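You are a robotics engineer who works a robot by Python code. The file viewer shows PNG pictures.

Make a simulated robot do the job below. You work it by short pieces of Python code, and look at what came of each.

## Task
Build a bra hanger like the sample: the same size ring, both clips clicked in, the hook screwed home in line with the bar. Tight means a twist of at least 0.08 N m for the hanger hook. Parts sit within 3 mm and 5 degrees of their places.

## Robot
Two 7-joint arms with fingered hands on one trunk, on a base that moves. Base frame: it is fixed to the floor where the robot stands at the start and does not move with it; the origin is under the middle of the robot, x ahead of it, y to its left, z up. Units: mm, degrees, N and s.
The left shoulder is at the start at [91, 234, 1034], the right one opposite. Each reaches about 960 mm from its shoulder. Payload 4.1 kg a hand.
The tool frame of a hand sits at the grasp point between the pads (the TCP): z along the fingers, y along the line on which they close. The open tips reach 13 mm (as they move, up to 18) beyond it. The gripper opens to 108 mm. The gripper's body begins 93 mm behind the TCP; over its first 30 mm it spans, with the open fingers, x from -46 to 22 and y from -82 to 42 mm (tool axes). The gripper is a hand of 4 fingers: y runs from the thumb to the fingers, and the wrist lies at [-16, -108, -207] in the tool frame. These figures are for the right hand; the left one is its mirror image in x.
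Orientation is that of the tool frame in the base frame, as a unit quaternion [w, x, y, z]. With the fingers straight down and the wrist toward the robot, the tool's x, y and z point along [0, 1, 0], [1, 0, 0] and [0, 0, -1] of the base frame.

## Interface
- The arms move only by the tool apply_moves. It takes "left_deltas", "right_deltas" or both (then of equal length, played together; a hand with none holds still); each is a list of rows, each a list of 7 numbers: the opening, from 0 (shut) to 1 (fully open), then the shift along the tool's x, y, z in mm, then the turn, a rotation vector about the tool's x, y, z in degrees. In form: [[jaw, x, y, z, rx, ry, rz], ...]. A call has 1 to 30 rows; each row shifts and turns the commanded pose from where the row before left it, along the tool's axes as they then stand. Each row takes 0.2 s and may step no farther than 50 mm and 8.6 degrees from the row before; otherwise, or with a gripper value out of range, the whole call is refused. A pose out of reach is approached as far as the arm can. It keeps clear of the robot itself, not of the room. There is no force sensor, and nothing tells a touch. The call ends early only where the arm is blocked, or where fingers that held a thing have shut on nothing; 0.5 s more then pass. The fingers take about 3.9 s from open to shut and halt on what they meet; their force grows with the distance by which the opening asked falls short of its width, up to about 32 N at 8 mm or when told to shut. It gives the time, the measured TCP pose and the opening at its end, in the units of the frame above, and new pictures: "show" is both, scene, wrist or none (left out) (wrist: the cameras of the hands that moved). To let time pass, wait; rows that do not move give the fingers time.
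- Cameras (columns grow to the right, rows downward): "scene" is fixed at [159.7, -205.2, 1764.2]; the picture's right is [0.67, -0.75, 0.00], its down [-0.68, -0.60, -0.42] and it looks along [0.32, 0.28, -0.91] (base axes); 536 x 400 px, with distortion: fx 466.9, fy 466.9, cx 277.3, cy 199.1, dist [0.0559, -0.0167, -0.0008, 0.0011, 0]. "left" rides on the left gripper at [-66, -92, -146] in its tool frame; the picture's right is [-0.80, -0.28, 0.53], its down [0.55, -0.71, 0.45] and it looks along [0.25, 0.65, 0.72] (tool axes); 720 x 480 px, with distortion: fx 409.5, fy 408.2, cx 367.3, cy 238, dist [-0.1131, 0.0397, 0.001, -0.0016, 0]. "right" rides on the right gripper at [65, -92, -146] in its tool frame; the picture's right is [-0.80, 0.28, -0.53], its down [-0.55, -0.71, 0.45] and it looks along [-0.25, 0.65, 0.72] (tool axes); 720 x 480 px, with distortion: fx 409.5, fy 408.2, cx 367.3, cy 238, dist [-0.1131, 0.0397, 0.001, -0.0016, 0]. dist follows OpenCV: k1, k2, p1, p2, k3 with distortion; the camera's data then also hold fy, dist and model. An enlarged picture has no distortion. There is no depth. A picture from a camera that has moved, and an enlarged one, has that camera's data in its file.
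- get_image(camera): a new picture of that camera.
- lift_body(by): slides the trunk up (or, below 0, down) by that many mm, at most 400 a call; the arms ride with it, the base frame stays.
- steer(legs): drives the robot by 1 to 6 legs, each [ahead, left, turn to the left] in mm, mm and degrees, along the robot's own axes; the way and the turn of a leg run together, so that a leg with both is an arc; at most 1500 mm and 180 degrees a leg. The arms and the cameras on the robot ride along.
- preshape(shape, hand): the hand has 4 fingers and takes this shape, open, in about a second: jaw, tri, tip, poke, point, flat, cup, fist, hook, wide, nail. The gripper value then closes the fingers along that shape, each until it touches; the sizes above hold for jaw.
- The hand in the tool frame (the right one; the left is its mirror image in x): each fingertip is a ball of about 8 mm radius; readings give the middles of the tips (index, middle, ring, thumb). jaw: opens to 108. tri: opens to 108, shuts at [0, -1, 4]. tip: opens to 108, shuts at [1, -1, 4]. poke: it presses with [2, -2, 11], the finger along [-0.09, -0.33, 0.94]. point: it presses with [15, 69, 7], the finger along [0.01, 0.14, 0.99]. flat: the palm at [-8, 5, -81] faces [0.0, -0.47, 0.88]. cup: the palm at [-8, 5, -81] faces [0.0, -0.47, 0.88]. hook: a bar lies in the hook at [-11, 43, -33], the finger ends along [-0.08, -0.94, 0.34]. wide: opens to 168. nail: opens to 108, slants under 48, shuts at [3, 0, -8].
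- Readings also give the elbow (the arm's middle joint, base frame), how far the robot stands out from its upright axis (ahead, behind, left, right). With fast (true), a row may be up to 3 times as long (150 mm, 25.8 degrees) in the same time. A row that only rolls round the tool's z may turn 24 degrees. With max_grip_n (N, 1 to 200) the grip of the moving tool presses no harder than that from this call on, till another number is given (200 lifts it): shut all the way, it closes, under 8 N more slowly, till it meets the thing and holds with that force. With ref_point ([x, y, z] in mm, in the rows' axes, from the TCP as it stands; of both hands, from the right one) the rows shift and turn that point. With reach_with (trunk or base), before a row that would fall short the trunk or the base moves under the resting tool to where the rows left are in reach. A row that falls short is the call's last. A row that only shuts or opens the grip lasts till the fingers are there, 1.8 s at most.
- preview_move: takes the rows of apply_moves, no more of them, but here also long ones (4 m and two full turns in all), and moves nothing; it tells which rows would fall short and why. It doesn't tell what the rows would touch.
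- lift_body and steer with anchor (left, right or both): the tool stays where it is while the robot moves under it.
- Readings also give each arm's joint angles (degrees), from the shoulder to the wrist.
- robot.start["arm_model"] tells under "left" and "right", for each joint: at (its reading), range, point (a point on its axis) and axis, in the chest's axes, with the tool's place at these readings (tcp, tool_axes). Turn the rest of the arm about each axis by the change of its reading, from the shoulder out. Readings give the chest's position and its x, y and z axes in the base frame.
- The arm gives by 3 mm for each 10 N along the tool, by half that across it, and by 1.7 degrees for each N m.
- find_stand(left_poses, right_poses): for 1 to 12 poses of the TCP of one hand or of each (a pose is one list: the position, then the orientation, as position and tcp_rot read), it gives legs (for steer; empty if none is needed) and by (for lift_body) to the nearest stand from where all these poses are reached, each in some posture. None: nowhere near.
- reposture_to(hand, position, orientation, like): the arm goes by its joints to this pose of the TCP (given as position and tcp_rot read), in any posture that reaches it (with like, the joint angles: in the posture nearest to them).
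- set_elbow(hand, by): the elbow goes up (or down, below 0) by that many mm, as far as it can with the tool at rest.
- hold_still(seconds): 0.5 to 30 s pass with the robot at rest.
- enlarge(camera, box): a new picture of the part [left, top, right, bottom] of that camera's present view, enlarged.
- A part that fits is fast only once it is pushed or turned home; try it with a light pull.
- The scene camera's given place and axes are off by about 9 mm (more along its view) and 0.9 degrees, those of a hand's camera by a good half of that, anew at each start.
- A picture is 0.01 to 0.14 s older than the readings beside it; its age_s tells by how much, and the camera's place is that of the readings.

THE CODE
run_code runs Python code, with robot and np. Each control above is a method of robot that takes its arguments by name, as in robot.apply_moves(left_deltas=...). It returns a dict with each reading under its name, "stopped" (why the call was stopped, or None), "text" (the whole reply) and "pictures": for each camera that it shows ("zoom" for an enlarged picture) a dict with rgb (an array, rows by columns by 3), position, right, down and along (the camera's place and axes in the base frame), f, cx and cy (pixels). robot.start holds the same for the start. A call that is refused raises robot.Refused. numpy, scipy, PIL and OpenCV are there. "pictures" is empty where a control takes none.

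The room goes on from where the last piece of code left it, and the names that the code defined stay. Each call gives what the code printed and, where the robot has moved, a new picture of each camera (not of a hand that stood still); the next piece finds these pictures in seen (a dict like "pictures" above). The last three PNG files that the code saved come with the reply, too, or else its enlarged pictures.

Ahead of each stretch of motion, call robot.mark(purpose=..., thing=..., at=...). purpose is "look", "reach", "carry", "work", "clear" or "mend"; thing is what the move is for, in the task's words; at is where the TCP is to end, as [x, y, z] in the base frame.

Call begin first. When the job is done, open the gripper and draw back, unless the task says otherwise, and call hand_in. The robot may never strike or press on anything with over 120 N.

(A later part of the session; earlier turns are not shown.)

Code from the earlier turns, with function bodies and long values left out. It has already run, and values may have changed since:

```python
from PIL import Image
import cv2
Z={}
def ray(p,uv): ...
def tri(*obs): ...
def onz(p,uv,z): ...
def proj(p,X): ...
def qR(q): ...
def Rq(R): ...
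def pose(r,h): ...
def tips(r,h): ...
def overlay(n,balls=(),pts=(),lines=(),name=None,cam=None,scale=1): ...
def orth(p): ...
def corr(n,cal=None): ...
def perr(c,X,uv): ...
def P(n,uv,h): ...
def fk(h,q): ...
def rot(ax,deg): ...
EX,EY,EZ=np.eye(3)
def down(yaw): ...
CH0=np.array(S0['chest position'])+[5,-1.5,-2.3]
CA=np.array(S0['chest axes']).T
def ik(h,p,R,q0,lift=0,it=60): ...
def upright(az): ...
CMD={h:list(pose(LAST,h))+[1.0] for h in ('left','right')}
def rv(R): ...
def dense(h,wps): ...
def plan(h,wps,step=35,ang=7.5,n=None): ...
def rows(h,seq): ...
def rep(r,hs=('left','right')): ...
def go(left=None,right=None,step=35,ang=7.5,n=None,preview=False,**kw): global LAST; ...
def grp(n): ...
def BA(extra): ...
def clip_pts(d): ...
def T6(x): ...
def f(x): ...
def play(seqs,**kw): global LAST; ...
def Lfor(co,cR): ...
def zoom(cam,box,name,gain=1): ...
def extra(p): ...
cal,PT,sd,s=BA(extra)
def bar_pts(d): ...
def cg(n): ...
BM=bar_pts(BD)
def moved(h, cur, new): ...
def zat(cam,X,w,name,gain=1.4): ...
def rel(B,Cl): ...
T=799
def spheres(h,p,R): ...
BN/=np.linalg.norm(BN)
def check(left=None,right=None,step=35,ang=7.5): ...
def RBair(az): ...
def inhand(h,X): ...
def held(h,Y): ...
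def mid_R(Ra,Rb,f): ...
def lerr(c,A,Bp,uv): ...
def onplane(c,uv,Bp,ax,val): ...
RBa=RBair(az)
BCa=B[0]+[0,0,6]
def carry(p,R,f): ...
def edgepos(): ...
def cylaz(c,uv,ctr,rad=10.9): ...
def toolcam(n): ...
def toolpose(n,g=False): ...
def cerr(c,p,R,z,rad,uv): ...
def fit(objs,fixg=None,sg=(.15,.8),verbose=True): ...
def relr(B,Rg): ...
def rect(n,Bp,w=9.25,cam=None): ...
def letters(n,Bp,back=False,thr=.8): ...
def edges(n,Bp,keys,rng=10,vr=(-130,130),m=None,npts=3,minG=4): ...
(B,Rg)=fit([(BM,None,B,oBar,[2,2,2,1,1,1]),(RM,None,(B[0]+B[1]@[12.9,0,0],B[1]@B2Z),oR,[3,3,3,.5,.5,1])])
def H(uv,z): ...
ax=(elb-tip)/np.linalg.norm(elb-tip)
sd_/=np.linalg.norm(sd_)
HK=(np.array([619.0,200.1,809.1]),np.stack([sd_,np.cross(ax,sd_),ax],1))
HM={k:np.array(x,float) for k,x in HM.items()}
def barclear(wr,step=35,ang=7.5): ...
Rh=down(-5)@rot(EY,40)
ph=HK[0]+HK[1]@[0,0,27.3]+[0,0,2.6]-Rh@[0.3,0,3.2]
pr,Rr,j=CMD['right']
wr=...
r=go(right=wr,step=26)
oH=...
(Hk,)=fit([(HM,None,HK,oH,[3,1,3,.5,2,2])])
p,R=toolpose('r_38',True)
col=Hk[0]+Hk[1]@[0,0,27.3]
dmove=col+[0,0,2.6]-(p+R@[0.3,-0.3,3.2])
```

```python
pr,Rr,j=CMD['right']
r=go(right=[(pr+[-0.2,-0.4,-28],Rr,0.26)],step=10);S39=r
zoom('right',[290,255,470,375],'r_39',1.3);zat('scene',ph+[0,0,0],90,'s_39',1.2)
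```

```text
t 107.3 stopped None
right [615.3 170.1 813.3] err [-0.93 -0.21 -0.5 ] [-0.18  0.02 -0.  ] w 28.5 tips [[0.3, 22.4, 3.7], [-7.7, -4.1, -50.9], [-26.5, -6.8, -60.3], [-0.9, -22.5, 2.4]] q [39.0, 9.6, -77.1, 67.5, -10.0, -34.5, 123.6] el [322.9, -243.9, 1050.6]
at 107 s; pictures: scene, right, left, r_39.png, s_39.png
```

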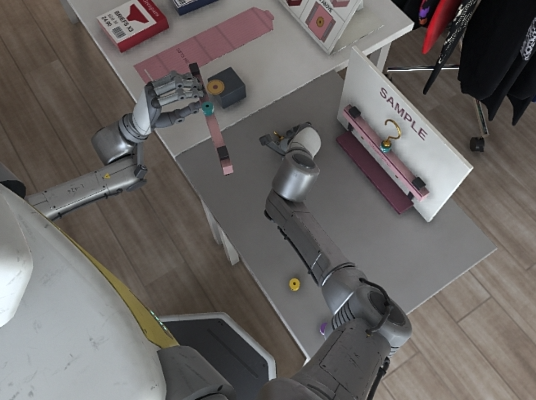

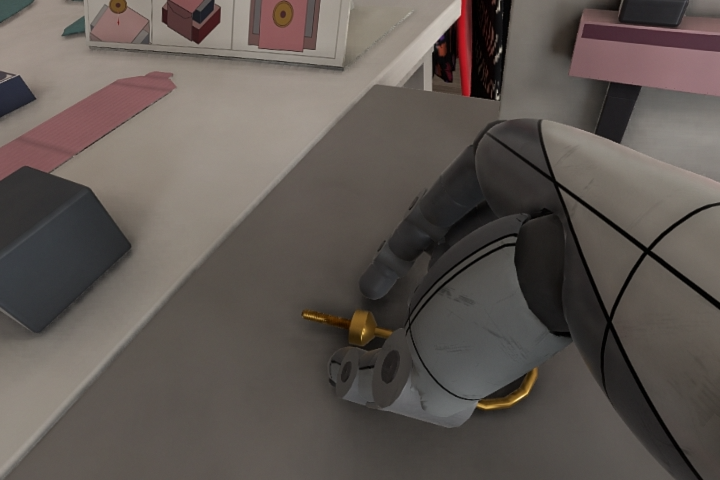

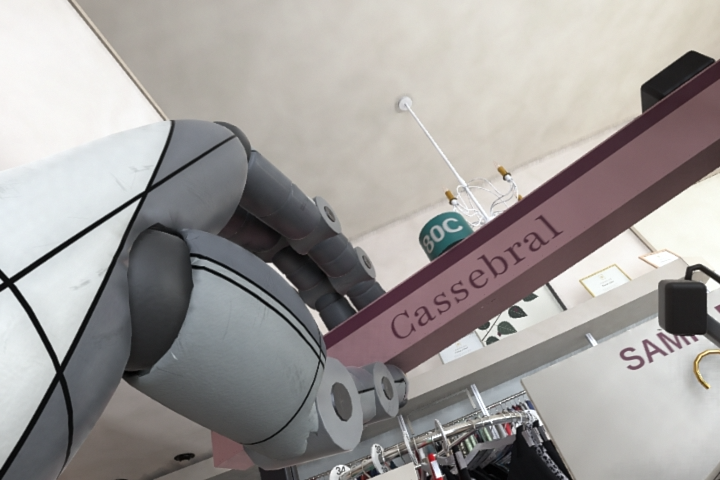

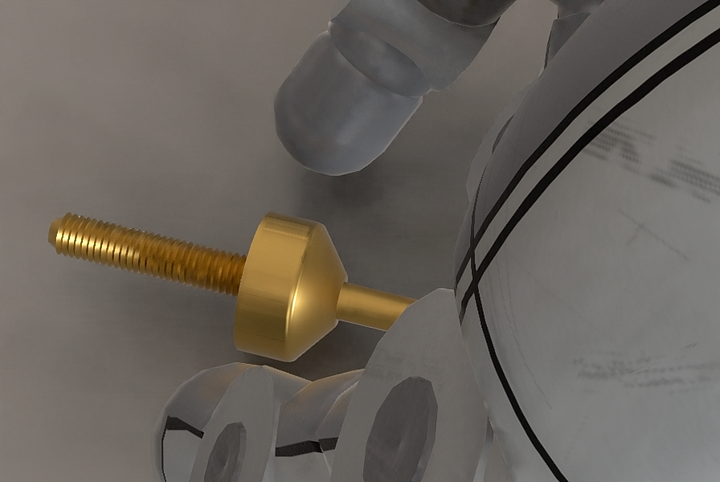

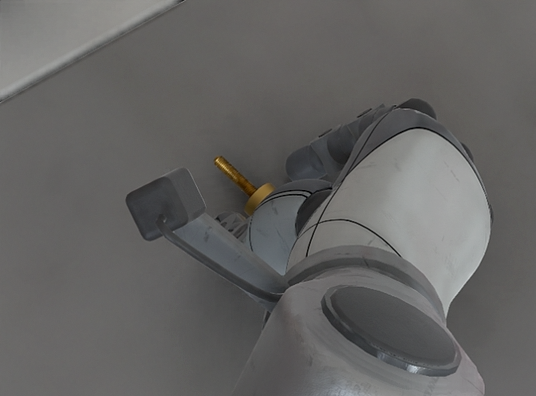

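```python
Z['r_39w']=seen['right']
oH=[('r_39',{'tip':(50,232),('circ',24.3,7.65):[(268,212),(241,280),(235,346)],('circ',30.5,7.65):[(320,221),(294,290),(290,362)],('tip','c0'):[(235,275),(385,310.5)]}),('r_39w',{('k2','k3'):[(492,404)],('k5','k6'):[(530,382)]}),('s_39',{'tip':(217,159),('tip','c0'):[(245,185)]})]
(Hk,)=fit([(HM,None,Hk,oH,[3,2,3,.5,2,2])])
p,R=toolpose('r_39',True);print(Hk[0]-HK[0],rv(HK[1].T@Hk[1]),p-CMD['right'][0])
it=tri((cg('r_39'),(332,118)),(cg('s_39'),(306,167)));print(it,R.T@(it[0]-p))
for X in (it[0],p+R@[0.3,22.4,4.5],p+R@[-0.3,-22.5,2]): print('(side, down, along)',Hk[1].T@(X-Hk[0]))
print(Hk[1])
```

```text
groups {'r[521.2 135.4 969.3]': array([ 0.03,  0.11, -0.02,  0.9 , -0.17,  0.48])}
[-1.66 -1.17  3.15] [0.11 0.81 1.52] [ 0.8  -1.49  0.03]
(array([641.71, 170.98, 806.55]), [0.03, 0.03]) [-1.25 24.39  8.43]
(side, down, along) [26.25 -4.3  26.46]
(side, down, along) [24.35 -0.14 27.41]
(side, down, along) [-20.52   2.72  28.5 ]
[[ 1.   -0.03 -0.07]
 [-0.08 -0.08 -0.99]
 [ 0.03  1.   -0.08]]
at 107 s; pictures: none, as the robot has not moved
```

```python
pr,Rr,j=CMD['right'];pn=pr+[-1.2,0.6,-1.0]
r=play({'right':[(pn,Rr,0.22),(pn,Rr,0),(pn,Rr,0)]},max_grip_n=14);S40=r
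zoom('right',[290,255,470,375],'r_40',1.3);zat('scene',ph+[0,0,0],90,'s_40',1.2)
```

```text
t 108.7 stopped None
right [615.9 168.9 813.9] err [ 0.87 -2.01  1.1 ] [-0.21 -0.11 -0.13] w 19.4 tips [[1.2, 13.0, 3.6], [-8.4, -3.9, -60.2], [-27.3, -5.9, -68.7], [1.1, -11.8, 2.5]] q [38.8, 9.5, -77.0, 67.4, -10.4, -34.5, 123.7] el [324.8, -244.0, 1052.2]
at 109 s; pictures: scene, right, r_40.png, s_40.png
```

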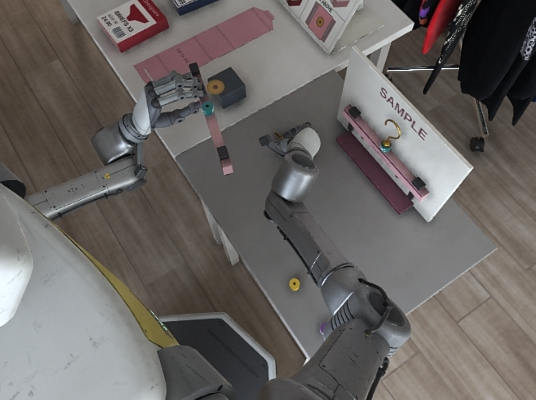

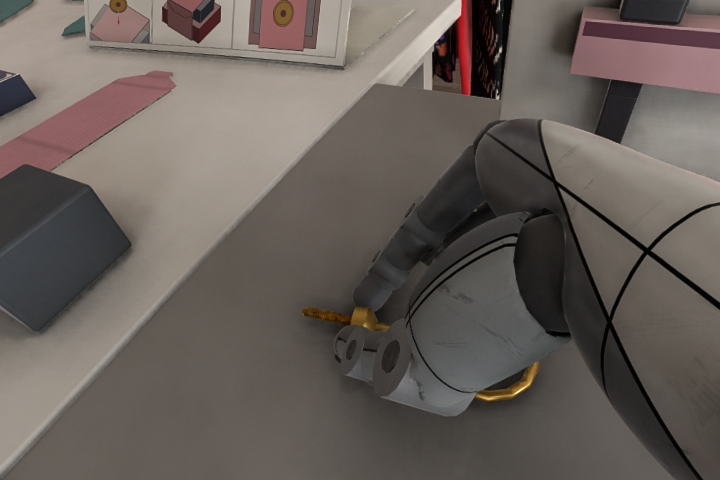

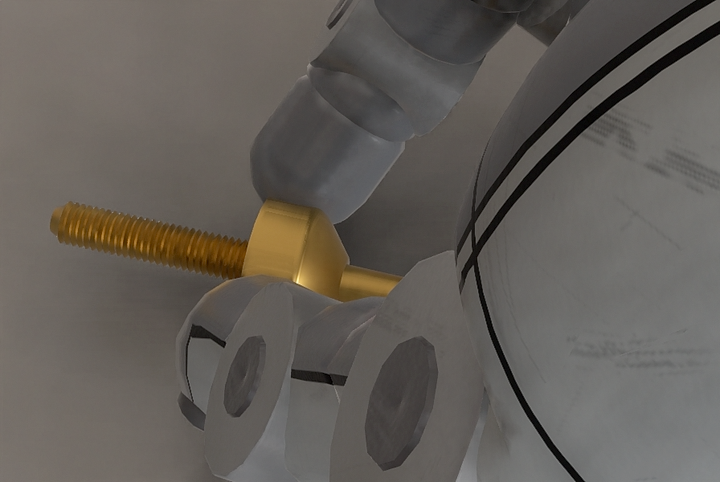

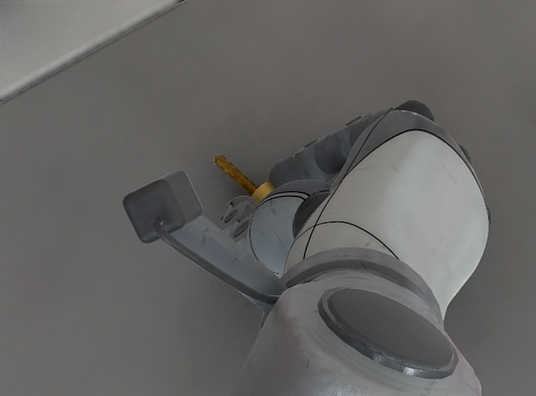

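```python
YH=inhand('right',Hk)
pr,Rr,j=CMD['right']
robot.mark(purpose='carry',thing='hook',at=[float(x) for x in B[0]+B[1]@[62,0,0]])
r=go(right=[(pr+[0,0,35],Rr,None)],step=10);S41=r
zoom('right',[290,255,470,375],'r_41',1.3)
```

```text
time_s: 110.3
left_position: [487.1, 282.2, 1005.5]
left_tcp_rot: [0.616, 0.614, 0.35, 0.347]
left_width: 17.1
left_shape: jaw
left_fingertips: [[-5.1, 16.0, 4.5], [11.3, 16.2, 3.8], [29.0, 16.5, 0.4], [0.5, -20.2, 3.5]]
left_joint angles: [-15.3, 24.6, -14.7, 94.0, 1.7, 56.9, 23.0]
left_elbow: [-5.8, 392.5, 1000.5]
right_position: [614.1, 169.5, 846.6]
right_tcp_rot: [-0.229, 0.694, 0.635, 0.25]
right_width: 2.6
right_shape: tip
right_fingertips: [[1.4, 10.6, 4.8], [-10.6, -3.7, -49.9], [-26.8, -7.8, -60.2], [0.3, -8.9, 3.9]]
right_joint angles: [41.1, 12.2, -77.7, 75.0, -6.4, -39.9, 122.4]
right_elbow: [336.6, -261.7, 1065.4]
right joints allow a turn about the tool's z of: [120.0, -100.0]
trunk travel left (down, up): [-853.0, 87.0]
robot x, y, heading: [1.2, -3.6, -0.2]
stands out: [657.0, 289.0, 463.0, 325.0]
chest position: [3.4, 2.6, 1345.2]
chest axes: [[1.0, 0.0, -0.0027], [0.0, 1.0, -0.0013], [0.0027, 0.0013, 1.0]]
stopped in row 5 (right hand): the held thing left the tool; the commanded pose is now the measured one
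t 110.3 stopped stopped in row 5 (right hand): the held thing left the tool; the commanded pose is now the measured one
right [614.1 169.5 846.6] err [-0.93 -1.41 -1.2 ] [-0.36  0.05 -0.08] w 2.6 tips [[1.4, 10.6, 4.8], [-10.6, -3.7, -49.9], [-26.8, -7.8, -60.2], [0.3, -8.9, 3.9]] q [41.1, 12.2, -77.7, 75.0, -6.4, -39.9, 122.4] el [336.6, -261.7, 1065.4]
at 110 s; pictures: scene, right, r_41.png
```

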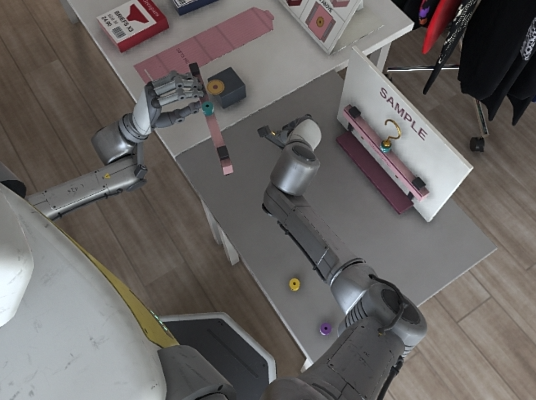

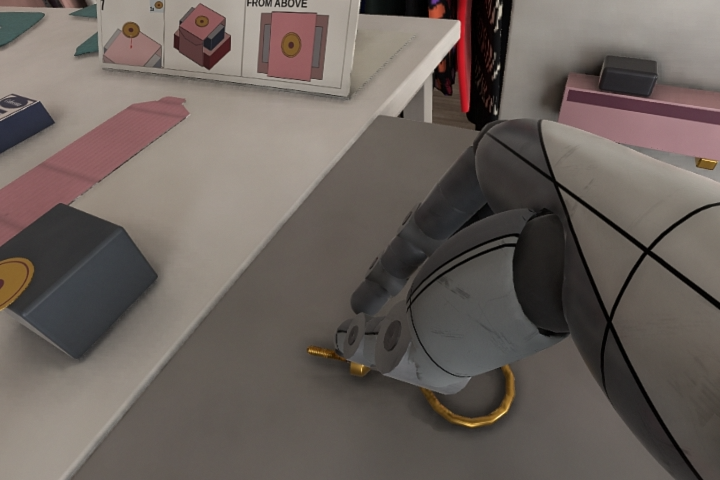

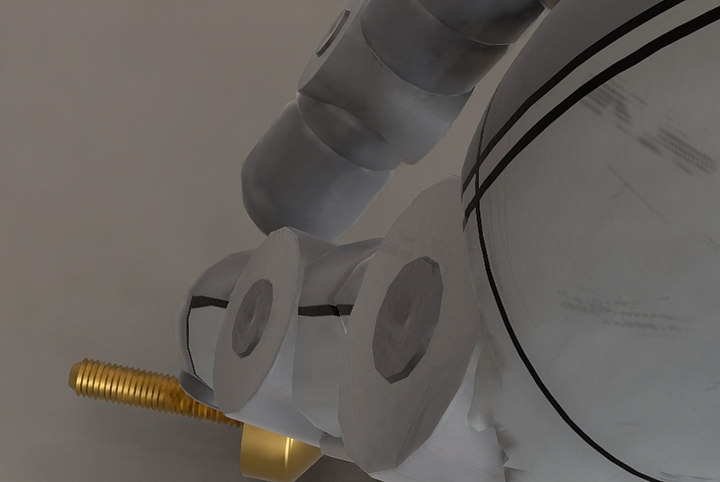

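```python
p_,R_=pose(S41,'right');p2_,R2_=toolpose('r_41');print(p_,p2_,CMD['right'][0])
CMD['right']=[(p_+p2_+CMD['right'][0])/3,mid_R(R_,R2_,.5),1.0]
robot.mark(purpose='mend',thing='hook',at=[614,165,803])
r=robot.preshape(shape='nail',hand='right');LAST=r;rep(r,['right'])
Rh=down(-5)
r=go(right=[([614,166,838],Rh,0.22)],n=14);S42=r
print(r['left_fingertips'],edgepos())
zoom('right',[250,220,520,480],'r_42',1.3);zat('scene',np.array([614,166,840.]),90,'s_42',1.2)
```

```text
[614.1 169.5 846.6] [613.56 169.7  846.64] [615.03 170.91 847.8 ]
t 111.2 stopped None
right [614.  169.6 846.6] err [-0.23 -0.44 -0.41] [ 0.01  0.03 -0.02] w 103.0 tips [[0.2, 58.2, 4.0], [-10.6, -3.7, -49.9], [-26.8, -7.8, -60.2], [-7.5, -58.6, 3.8]] q [41.1, 12.2, -77.7, 75.0, -6.4, -39.9, 122.4] el [336.6, -261.7, 1065.4]
t 114.5 stopped None
right [614.  164.1 839.8] err [ 0.  -1.9  1.8] [ 0.24 -0.09  0.06] w 22.9 tips [[1.6, 18.9, -6.0], [-9.2, -3.5, -51.1], [-26.8, -7.8, -60.2], [-0.1, -20.2, -8.9]] q [57.3, -0.3, -87.8, 66.6, 19.7, -74.1, 100.6] el [390.1, -153.0, 1131.7]
[[-5.1, 16.0, 4.5], [11.3, 16.2, 3.8], [29.0, 16.5, 0.4], [0.5, -20.2, 3.5]] 171
at 114 s; pictures: scene, right, r_42.png, s_42.png
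```

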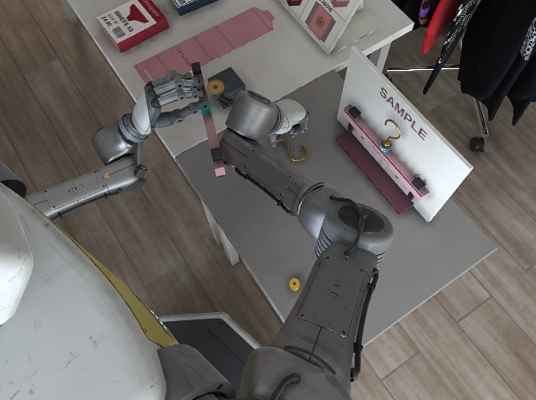

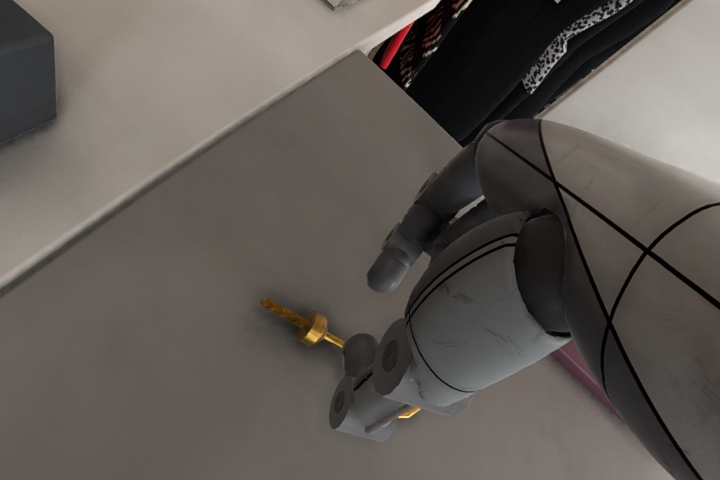

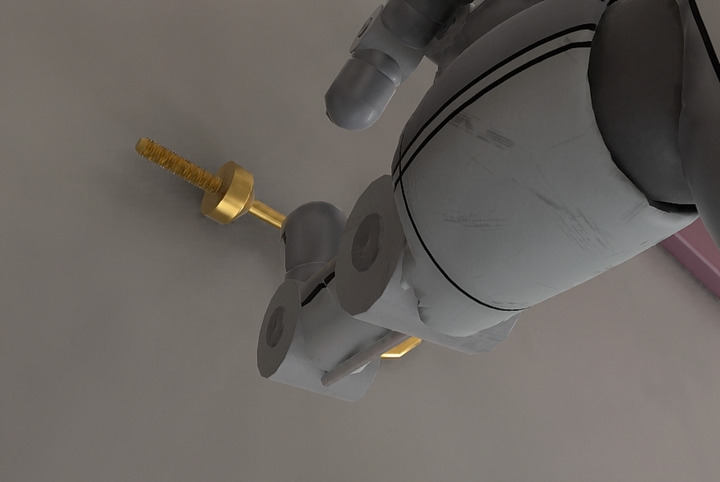

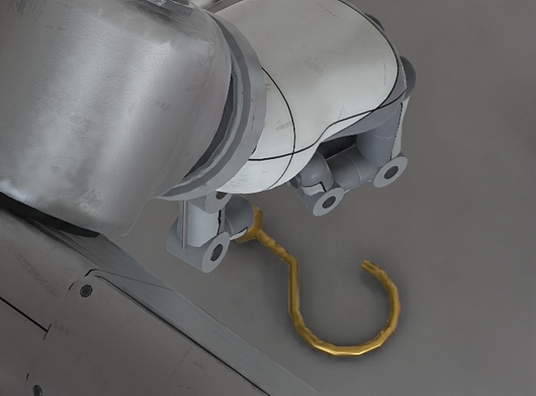

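```python
zoom('scene',[170,85,290,185],'s_42b',1.2);zat('left',B[0]+B[1]@[14,-4,0],270,'l_42',1.6)
Image.fromarray(robot.get_image(camera='left')['pictures']['left']['rgb']).save('l_42w.png')
print(S42['left_position'],S42['left_tcp_rot'])
_,_,pts,axs=fk('right',S42['right_joint angles']);print([CA@x+CH0+[0,0,330] for x in pts[3:]],axs[5])
```

```text
[486.9, 282.4, 1005.5] [0.618, 0.615, 0.349, 0.345]
[array([ 392.42, -155.13, 1128.12]), array([ 429.74,  -63.91, 1078.89]), array([ 505.41,  154.91, 1046.03]), array([ 538.49,  152.29, 1002.16])] [0.79 0.11 0.6 ]
at 114 s; pictures: s_42b.png, l_42.png, l_42w.png
```

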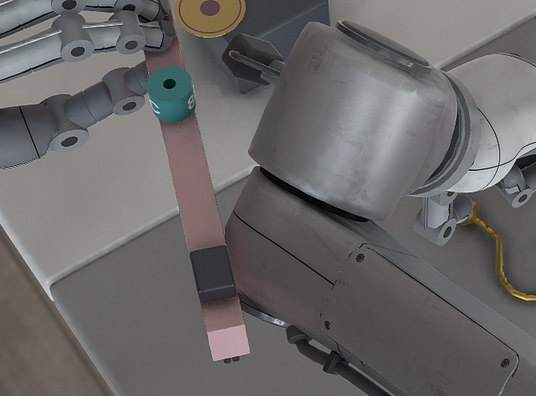

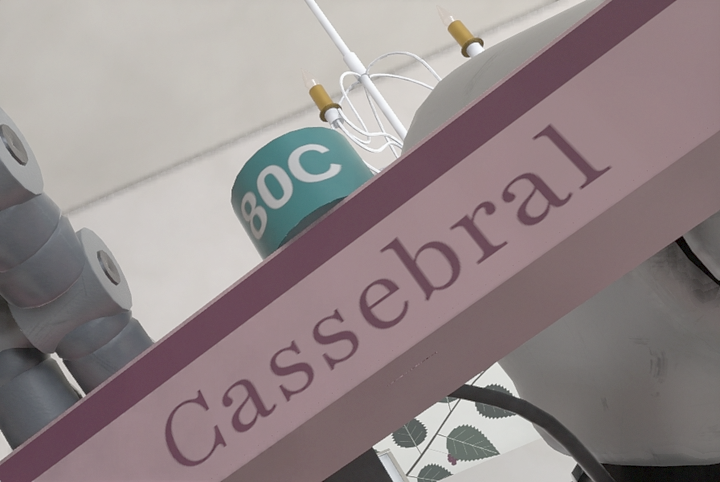

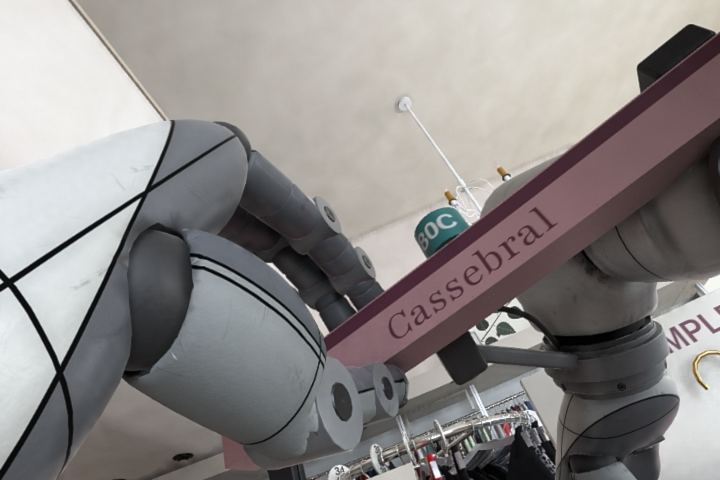

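```python
pl,Rl,_=CMD['left'];dL=np.array([-45,32,0.])
robot.mark(purpose='mend',thing='bar',at=[float(x) for x in pl+dL])
r=go(left=[(pl+dL,Rl,None)],n=10,max_grip_n=200);S43=r
print(edgepos())
B=(B[0]+dL,B[1]);BCa=BCa+dL
zat('left',B[0]+B[1]@[14,-4,0],270,'l_43',1.6);zat('scene',B[0]+B[1]@[12,-55,0],130,'s_43',1.2);zat('scene',B[0]+B[1]@[12,50,0],110,'s_43b',1.2)
```

```text
t 117.0 stopped None
left [ 441.5  313.7 1004.6] err [-0.91 -0.65 -0.39] [-0.16 -0.1  -0.02] w 17.1 tips [[-5.1, 16.0, 4.5], [11.3, 16.2, 3.8], [28.5, 15.4, -0.3], [0.5, -20.2, 3.5]] q [-21.2, 27.5, -12.6, 96.2, 2.4, 61.0, 24.4] el [-45.8, 406.7, 1016.6]
260
at 117 s; pictures: scene, left, l_43.png, s_43.png, s_43b.png
```

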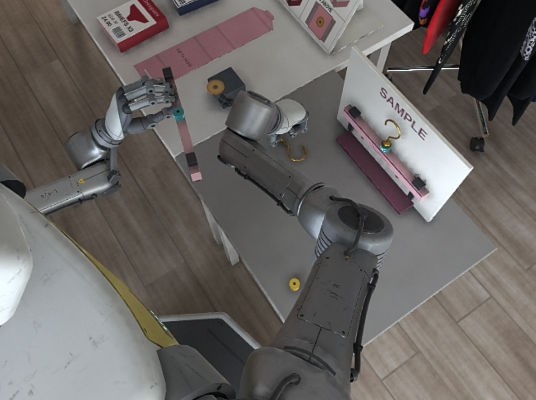

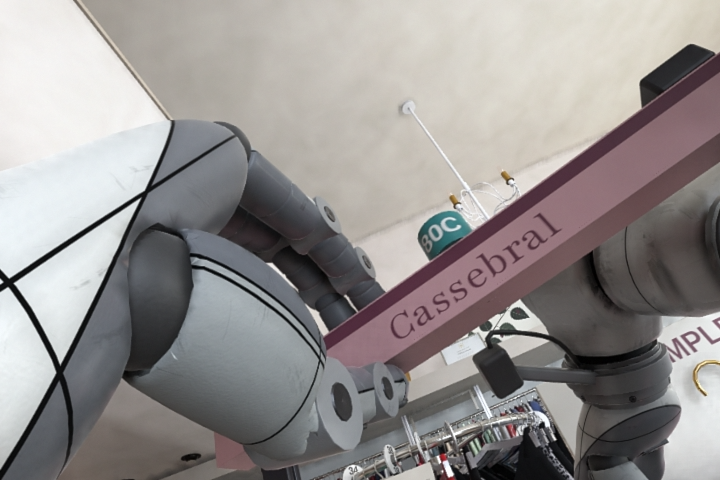

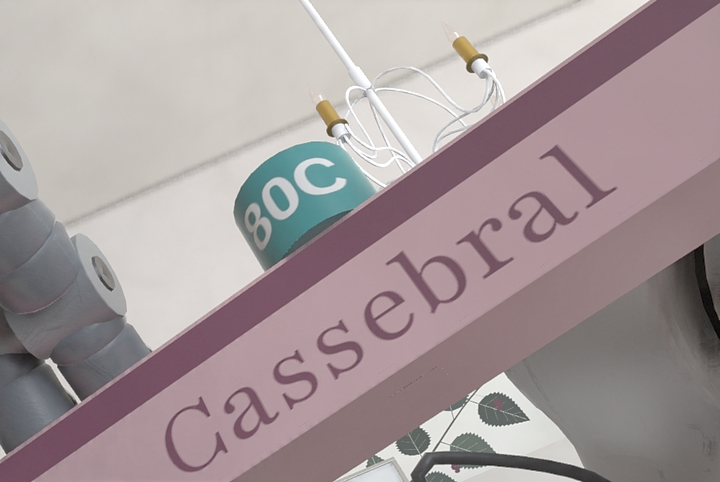

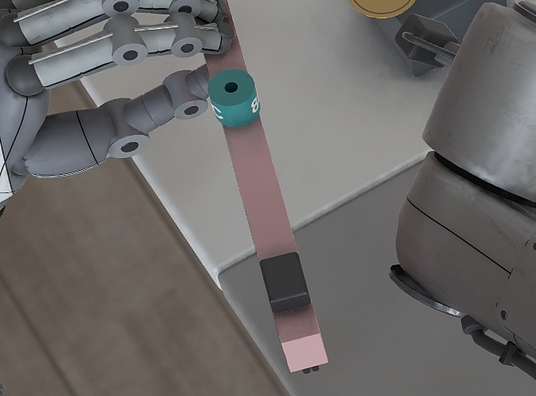

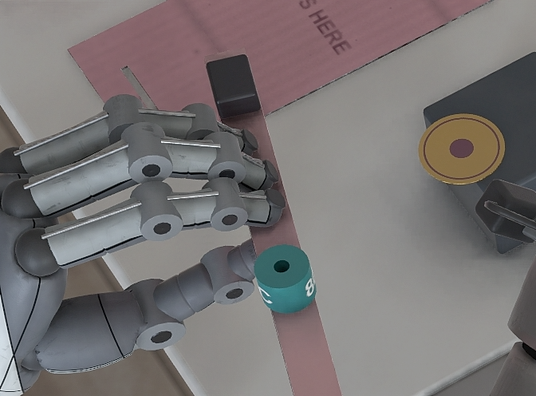

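```python
zoom('right',[250,230,490,445],'r_43',1.4);zat('scene',np.array([614,150,820.]),90,'s_43h',1.2)
oH=[('r_42',{'tip':(138,144),('circ',24.3,7.65):[(229,161),(201,210)],('circ',30.5,7.65):[(253,176),(224,224)],('tip','c0'):[(210,183),(278,220)]}),('s_42',{'elb':(293,261),'end':(364,263),('k2','k3'):[(323,346)],('k5','k6'):[(386,331)],('k8','k9'):[(391,290)]})]
(Hk,)=fit([(HM,None,Hk,oH,[4,4,4,.5,2,5])])
p,R=toolpose('r_42',True);print(Hk[0],Hk[1][:,2],p,CMD['right'][0])
for nm,X in (('thumb DIP',tri((cg('r_42'),(274,325)),(cg('s_42'),(216,253)))),('thumb tip',tri((cg('r_42'),(316,235)),(cg('s_42'),(238,216))))): print(nm,R.T@(X[0]-p),X[1])
print('index DIP',onplane(toolcam('r_42'),(362,37),(np.zeros(3),np.eye(3)),0,12),'tip',onplane(toolcam('r_42'),(353,101),(np.zeros(3),np.eye(3)),2,-6))
```

```text
resid s_42 end [-0.43 -0.48]
  resid s_42 ('k5', 'k6') [1.91]
  groups {'r[526.6 238.9 985.8]': array([ 0.08,  0.12,  0.03,  0.98, -0.69,  0.75])}
[613.79 204.61 811.79] [-0.02 -1.   -0.07] [613.64 164.55 839.42] [614. 166. 838.]
thumb DIP [ -2.25 -33.58   3.54] [2.23, 2.23]
thumb tip [ -0.02 -17.35  -6.26] [0.14, 0.14]
index DIP [ 12.    26.2  -21.48] tip [ 1.86 20.44 -6.  ]
at 117 s; pictures: r_43.png, s_43h.png
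```

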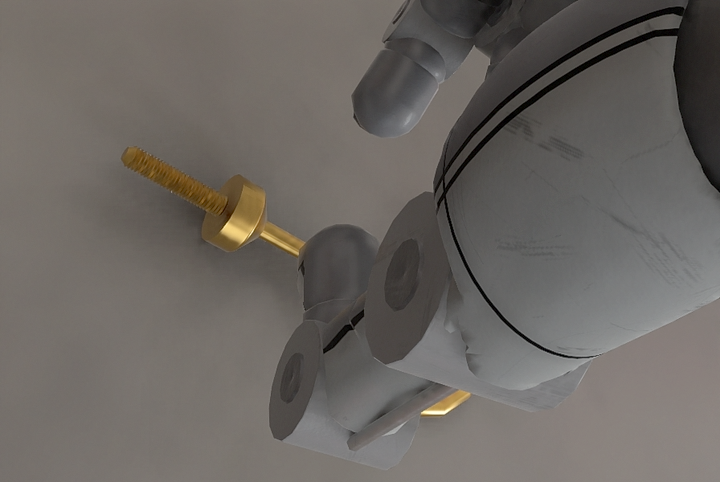

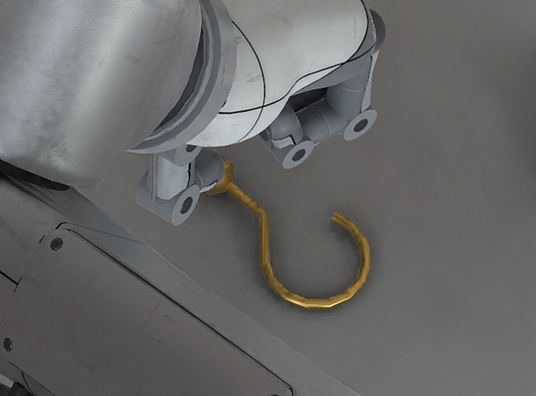

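```python
yw=np.degrees(np.arctan2(Hk[1][1,2],Hk[1][0,2]))+90;Rh=down(yw)
neck=Hk[0]+Hk[1]@[0,0,45.5];off=p-CMD['right'][0];off[1]=-0.7
ph=neck-Rh@[2,0.3,0]-off;ph[2]=810;print(yw,neck,ph)
r=go(right=[(ph+[0,0,12],Rh,0.15),(ph,Rh,0.15)],step=9);S44=r
print(edgepos())
zoom('right',[280,230,460,385],'r_44',1.4);zat('scene',neck,90,'s_44',1.2)
```

```text
-0.8907853942562269 [613.09 159.23 808.59] [613.11 157.94 810.  ]
t 118.3 stopped None
right [612.8 158.3 811. ] err [-0.31  0.36  1.  ] [ 0.08  0.24 -0.24] w 16.7 tips [[2.1, 15.6, -8.3], [-9.2, -3.5, -51.1], [-27.3, -7.5, -58.8], [0.8, -17.4, -7.9]] q [56.2, 0.3, -90.8, 64.2, 19.1, -68.3, 99.3] el [384.1, -159.6, 1122.5]
260
at 118 s; pictures: scene, right, r_44.png, s_44.png
```

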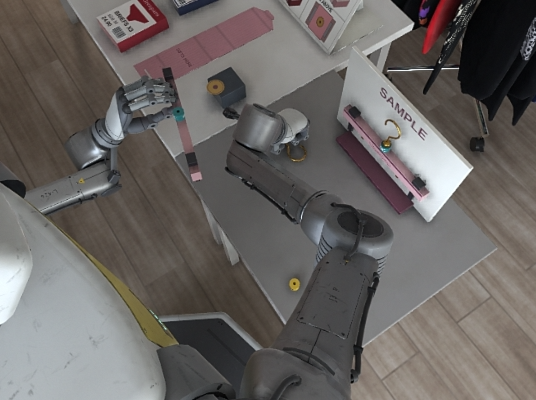

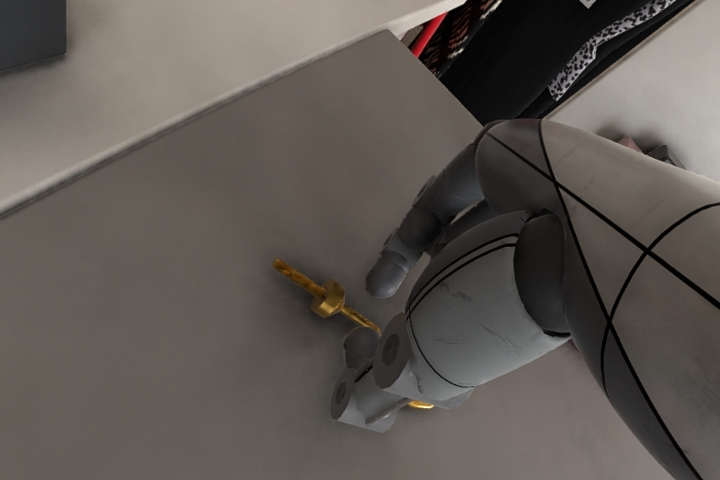

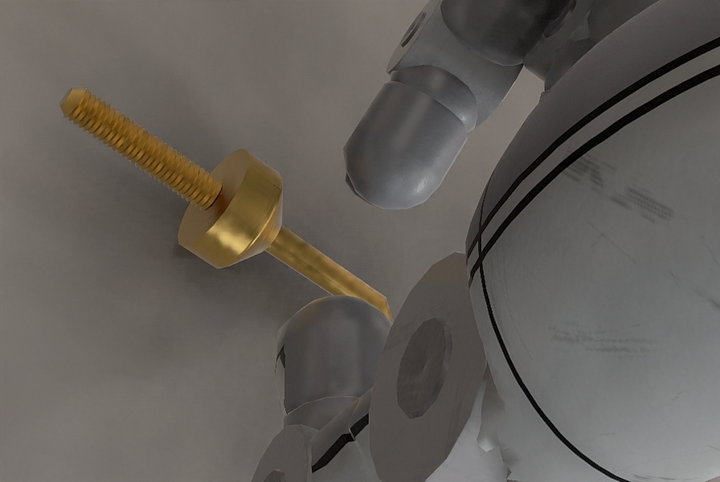

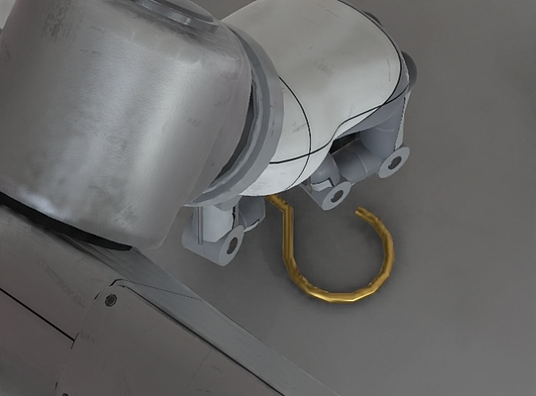

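```python
pr,Rr,j=CMD['right']
r=play({'right':[(pr-[0,0,d],Rr,j) for d in (4,7,8.5)]});S45=r
zoom('right',[280,230,460,385],'r_45',1.4)
def track(a,b,uv,h=25):
    A=cv2.cvtColor(Z[a]['rgb'],cv2.COLOR_RGB2GRAY);Bq=cv2.cvtColor(Z[b]['rgb'],cv2.COLOR_RGB2GRAY);x,y=uv
    m=cv2.matchTemplate(Bq,A[y-h:y+h+1,x-h:x+h+1],cv2.TM_CCOEFF_NORMED);_,mx,_,loc=cv2.minMaxLoc(m);return (loc[0]+h,loc[1]+h)
uv2=track('r_44','r_45',(66,98));X=onz(toolcam('r_44'),(66,98),0)
print(X,uv2,[(d,proj(toolcam('r_45'),X-[0,0,d])[0]) for d in (5,6,7,8,9)])
```

```text
t 119.4 stopped None
right [613.1 157.2 803. ] err [-0.01 -0.74  1.5 ] [ 0.08  0.24 -0.24] w 16.7 tips [[2.1, 15.6, -8.3], [-9.2, -3.5, -51.1], [-27.3, -7.5, -58.8], [0.8, -17.4, -7.9]] q [55.6, -0.4, -91.2, 62.4, 18.7, -67.1, 99.3] el [377.5, -156.4, 1121.8]
[47.01  0.16  0.  ] (88, 73) [(5, array([80.15, 82.51])), (6, array([83.06, 79.32])), (7, array([85.99, 76.11])), (8, array([88.95, 72.87])), (9, array([91.93, 69.61]))]
at 119 s; pictures: scene, right, r_45.png
```

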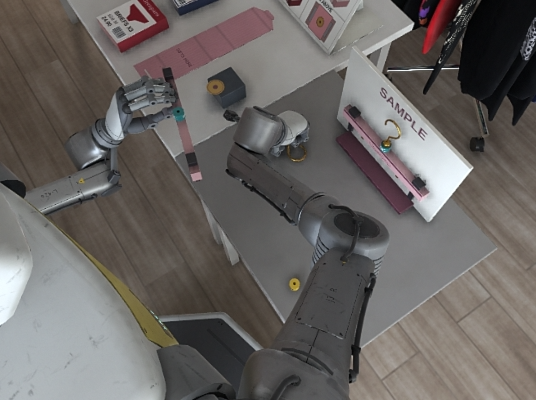

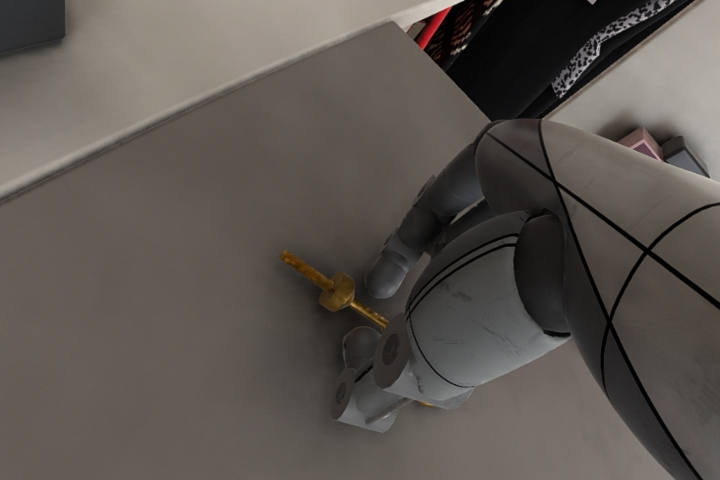

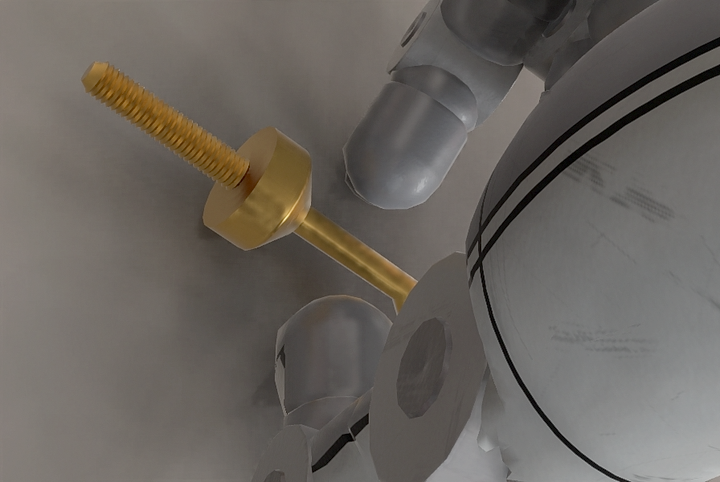

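```python
pr,Rr,j=CMD['right'];pn=pr-[0,0,1.0]
r=play({'right':[(pn,Rr,j),(pn,Rr,0),(pn,Rr,0),(pn,Rr,0)]},max_grip_n=5);S46=r
zoom('right',[280,230,460,385],'r_46',1.4);zat('scene',neck,90,'s_46',1.2)
```

```text
t 121.5 stopped None
right [613.  157.8 801.8] err [-0.11 -0.14  1.3 ] [ 0.08  0.24 -0.24] w 0.0 tips [[2.8, 8.4, -7.1], [-9.2, -4.1, -60.2], [-26.5, -6.7, -67.4], [1.9, -7.5, -8.8]] q [55.5, -0.4, -91.2, 62.4, 18.5, -67.0, 99.4] el [378.3, -157.6, 1119.1]
at 121 s; pictures: scene, right, r_46.png, s_46.png
```

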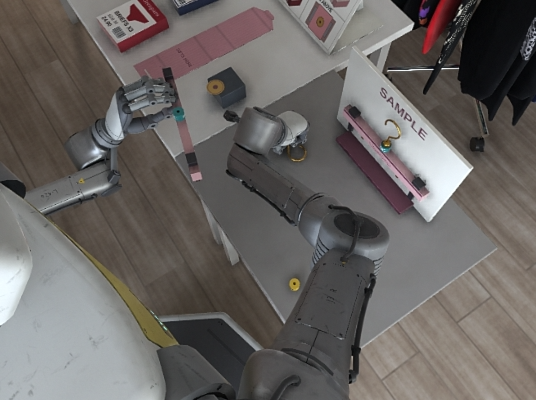

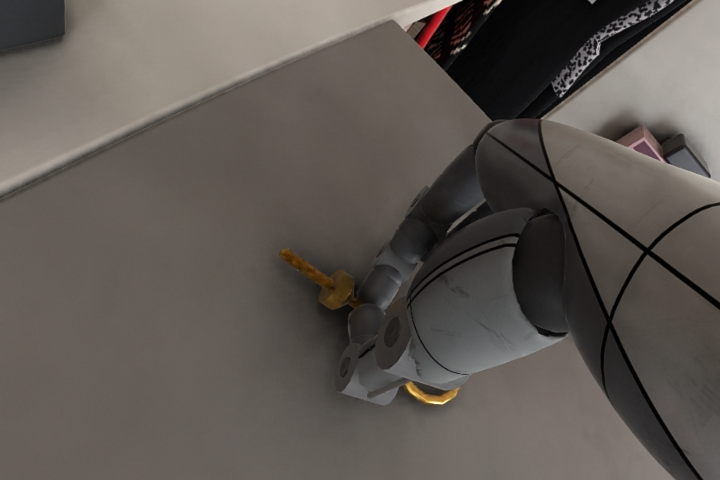

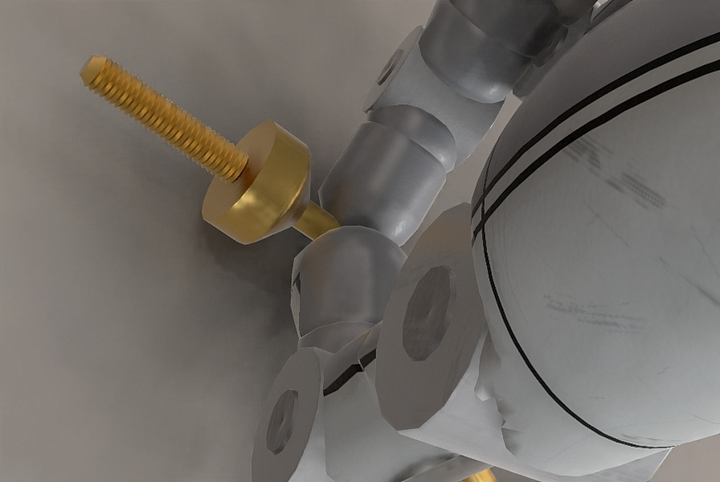

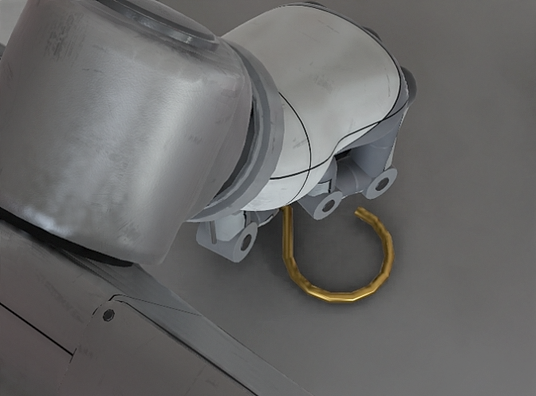

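```python
pr,Rr,j=CMD['right']
robot.mark(purpose='carry',thing='hook',at=[466,238,1080])
r=play({'right':[(pr+[0,0,d],Rr,0) for d in (4,11,18)]});S47=r
zoom('right',[280,230,460,385],'r_47',1.4);zat('scene',neck,90,'s_47',1.2)
```

```text
t 122.6 stopped None
right [613.9 155.8 818.6] err [ 0.79 -2.14  0.1 ] [ 0.24  0.24 -0.24] w 0.0 tips [[2.5, 6.3, -8.5], [-9.0, -3.3, -61.2], [-27.5, -6.7, -69.1], [2.6, -5.4, -8.2]] q [56.3, 0.9, -89.8, 65.7, 18.9, -69.4, 98.7] el [385.8, -163.4, 1124.9]
at 123 s; pictures: scene, right, r_47.png, s_47.png
```

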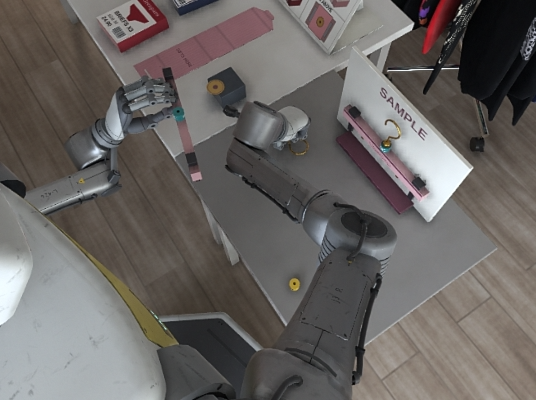

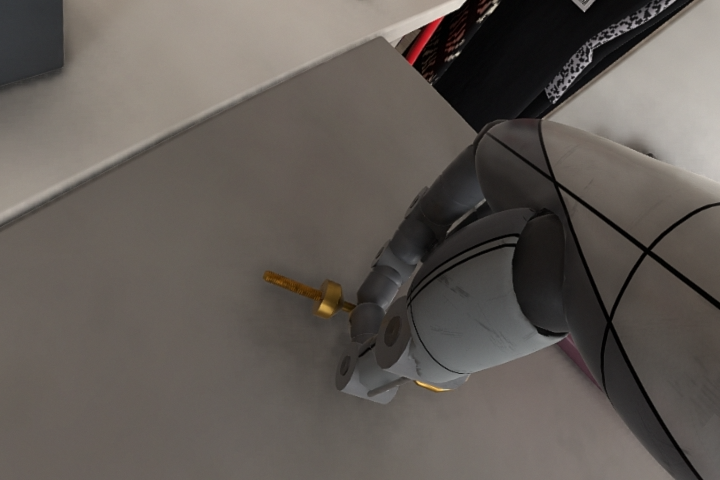

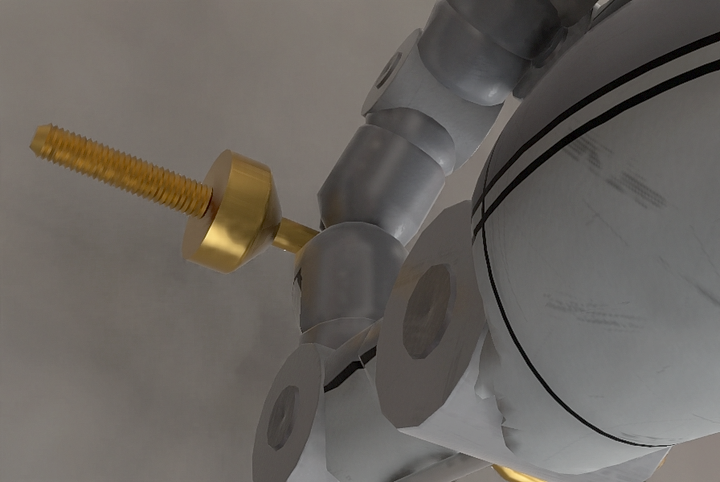

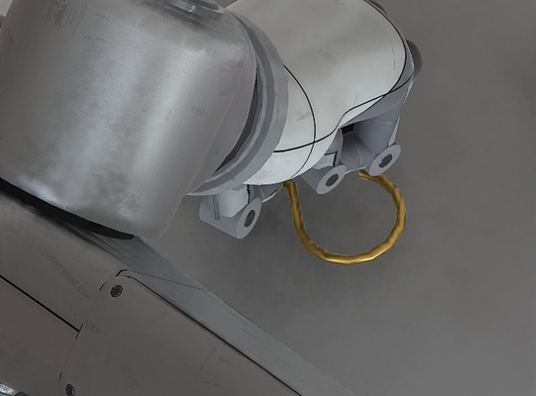

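```python
Z['r_47w']=seen['right']
oH=[('r_47',{'tip':(37,139),('circ',24.3,7.65):[(230,149),(186,259),(218,212)],('circ',30.5,7.65):[(271,170),(229,273),(261,224)],('tip','c0'):[(198,199),(296,236.5)]}),('r_47w',{('k2','k3'):[(436,389)]}),('s_47',{('k1','k2'):[(309,244)],('k3','k4'):[(340,260)],('k5','k6'):[(382,247)],('k7','k8'):[(402,214)],('k9','k10'):[(383,181)],('elb','k1'):[(292,195)]})]
(Hk2,)=fit([(HM,None,(Hk[0]+[0,0,10],Hk[1]),oH,[15,15,15,20,20,20])])
p,R=toolpose('r_47',True)
def hk_tool(Hq,p,R):
    o=R.T@(Hq[0]-p);M=R.T@Hq[1];s=(2.5-o[0])/M[0,2]
    print('tip in tool',o,'axis',M[:,2],'loop side',M[:,0],'pinch at',round(s,1),o+s*M[:,2])
print(Hk2[0]);hk_tool(Hk2,p,R)
```

```text
resid s_47 ('k7', 'k8') [-0.75]
  groups {'r[523.3 225.6 965.4]': array([ 0.04,  0.08, -0.04,  0.97, -0.31,  0.53])}
[608.69 204.18 817.34]
tip in tool [47.55 -6.17  1.36] axis [-0.99  0.14 -0.1 ] loop side [ 0.15  0.98 -0.12] pinch at 45.7 [ 2.5   0.07 -3.42]
at 123 s; pictures: none, as the robot has not moved
```

```python
oBar=[('l_43',letters('l_43',B)),('s_43',dict(Rfb=(290,373),Rbb=(328,362),Rft=(282,344),Rbt=(321,333)))]
(B,)=fit([(BM,None,B,oBar,[2,2,2,1,.5,1])]);print('bar vs level',RBa.T@(B[0]-BCa),rv(RBa.T@B[1]))
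YB=inhand('left',B)
YH=(R.T@(Hk2[0]-p),R.T@Hk2[1])
def armsph(h,q):
    _,_,pts,axs=fk(h,q);el=CA@pts[3]+CH0+[0,0,330];wr=CA@pts[5]+CH0+[0,0,330];a6=CA@axs[5]*(1 if h=='right' else -1)
    c=[wr,wr-a6*45,wr-a6*82]+[wr+(el-wr)*f-a6*o for f,o in ((.15,75),(.3,62),(.45,45),(.6,25),(.8,0),(1,0))]
    return np.array(c),np.array([55,55,52,48,48,48,50,55,65.])
def check2(left=None,right=None,step=35,ang=7.5,n=None):
    w={'left':left or [(None,None,None)],'right':right or [(None,None,None)]}
    N=max([len(plan(h,x,step,ang)) for h,x in w.items()]+[n or 0]);seq={h:plan(h,x,step,ang,N) for h,x in w.items()}
    return chkseq(seq)
def chkseq(seq):
    q={h:LAST[h+'_joint angles'] for h in seq};out=[]
    for k in range(len(seq['right'])):
        S={};m=[]
        for h in ('left','right'):
            p,R,_=seq[h][k];q[h],e,mg,el=ik(h,p,R,q[h],330,it=14);m.append(mg if e<.01 else -99)
            c,rd=spheres(h,p,R);c2,r2=armsph(h,q[h]);S[h]=(np.vstack([c,c2]),np.r_[rd,r2])
        D=np.linalg.norm(S['left'][0][:,None]-S['right'][0][None],axis=2)-S['left'][1][:,None]-S['right'][1][None]
        p,R,_=seq['left'][k];bp=p+R@YB[0]+np.array([[0,v_,0] for v_ in range(-125,126,10)]+[[u_,s*108,0] for u_ in (-42,-28,14) for s in (1,-1)]+[[18,0,0]])@(R@YB[1]).T
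        c,rd=S['right'];db=np.linalg.norm(c[:,None]-bp[None],axis=2)-rd[:,None]-13
        al=(PT['bL']-PT['bR']);Lb=np.linalg.norm(al);sv=(c-PT['bR'])@al/Lb
        bd=(np.sqrt(((c-PT['bR'])@BN)**2+np.maximum(0,np.maximum(-sv,sv-Lb))**2+np.maximum(0,c[:,2]-1052)**2)-rd).min()
        out.append([D.min(),db[:15].min(),db[15:].min(),m[1],bd,(c[2:,2]-rd[2:]).min()-T])
    print('hands / hand-bar / arm-bar / joint margin / board / table');print(np.array(out).T.round().astype(int));print(q['right'].round())
def hookpose(Bp,h,ang):
    # tip h mm above the bar's top, loop's open side turned ang degrees from the bar's left
    return Bp[0]+Bp[1]@[12.9+h,0,0],Bp[1]@np.array([[0,1,0],[0,0,1],[1,0,0.]]).T@rot(EZ,ang)
def Rfor(Hp):
    R=Hp[1]@YH[1].T;return Hp[0]-R@YH[0],R
pl,Rl,_=CMD['left'];Bt=(B[0]-dL,B[1])
pt,Rt=Rfor(hookpose(Bt,15.9+12,90));print(pt,Rt,np.degrees(np.arctan2(Rt[1,1],Rt[0,1])))
pr,Rr,_=CMD['right']
wr=[(pr+[0,-3,30],down(8),None),([590,130,960],down(62)@rot(EY,-8),None),([555,150,1065],down(110)@rot(EY,-45),None),(pt+[25,-25,10],mid_R(Rt,down(110)@rot(EY,-45),.15),None),(pt,Rt,None)]
check2([(pl-dL,Rl,None)],wr,25,7)
```

```text
resid s_43 Rbb [0.65 0.13]
  resid s_43 Rft [-0.57 -0.07]
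  groups {'l[282.9 331.7 913.5]': array([ 0.01, -0.06, -0.02, -0.85, -0.22, -0.38])}
bar vs level [ 3.36  0.03 -0.88] [-0.52  0.51  2.87]
[ 472.83  245.17 1093.51] [[-0.2  -0.76  0.62]
 [-0.03  0.63  0.77]
 [-0.98  0.14 -0.15]] 140.21719447546738
hands / hand-bar / arm-bar / joint margin / board / table
[[ 84  89  92  97 104 113 125 139 154 170 168 161 152 142 133 125 120 117 114 110 105 100  94  86  80  71  62  52  43]
 [ 70  68  67  67  68  70  74  76  80  88  98 105 108 114 118 109 102  96  92  89  84  79  74  71  67  64  61  56  45]
 [ 28  32  35  40  47  56  66  77  90 103 116 124 128 133 139 144 149 153 157 157 153 145 136 125 113 101  89  75  62]
 [ 26  28  30  31  33  35  37  40  42  44  45  44  41  38  36  34  32  30  29  28  28  29  29  31  32  34  36  37  39]
 [ 91  90  90  91  92  94  96  99 104 109 116 124 134 145 156 169 172 175 180 186 194 204 215 226 230 231 233 237 241]
 [ 42  55  67  79  90 102 113 125 136 148 161 175 190 204 218 231 244 255 264 271 279 283 275 265 254 242 231 219 206]]
[ 46.  21. -78. 105. -10.  -2. -20.]
at 123 s; pictures: none, as the robot has not moved
```

```python
wr=wr[:3]+[(pt+[14,-14,4],Rt,None)]
r=go(left=[(pl-dL,Rl,None)],right=wr,step=25,ang=7);S48=r
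B=Bt;BCa=BCa-dL;print(edgepos())
X=B[0]+B[1]@[45,0,-8]
zat('right',X,300,'r_48',1.3);zat('left',B[0]+B[1]@[35,0,0],330,'l_48',1.5);zat('scene',X,100,'s_48',1.2)
```

```text
t 128.7 stopped None
left [ 486.9  282.7 1004.8] err [-0.51  0.35 -0.19] [-0.23 -0.14  0.02] w 17.1 tips [[-5.1, 16.0, 4.5], [11.3, 16.2, 3.8], [28.5, 15.4, -0.3], [0.5, -20.2, 3.5]] q [-15.2, 24.7, -14.7, 93.9, 1.7, 56.9, 23.0] el [-5.6, 391.5, 1000.5]
right [ 485.4  230.9 1096.6] err [-1.43 -0.27 -0.91] [ 0.21  0.15 -0.43] w 0.0 tips [[2.5, 6.3, -8.5], [-8.4, -2.4, -61.5], [-27.5, -6.7, -69.1], [3.6, -5.7, -8.5]] q [45.5, 23.1, -74.2, 100.2, -33.9, 5.3, 4.4] el [365.9, -322.1, 1105.1]
249
at 129 s; pictures: scene, right, left, r_48.png, l_48.png, s_48.png
```

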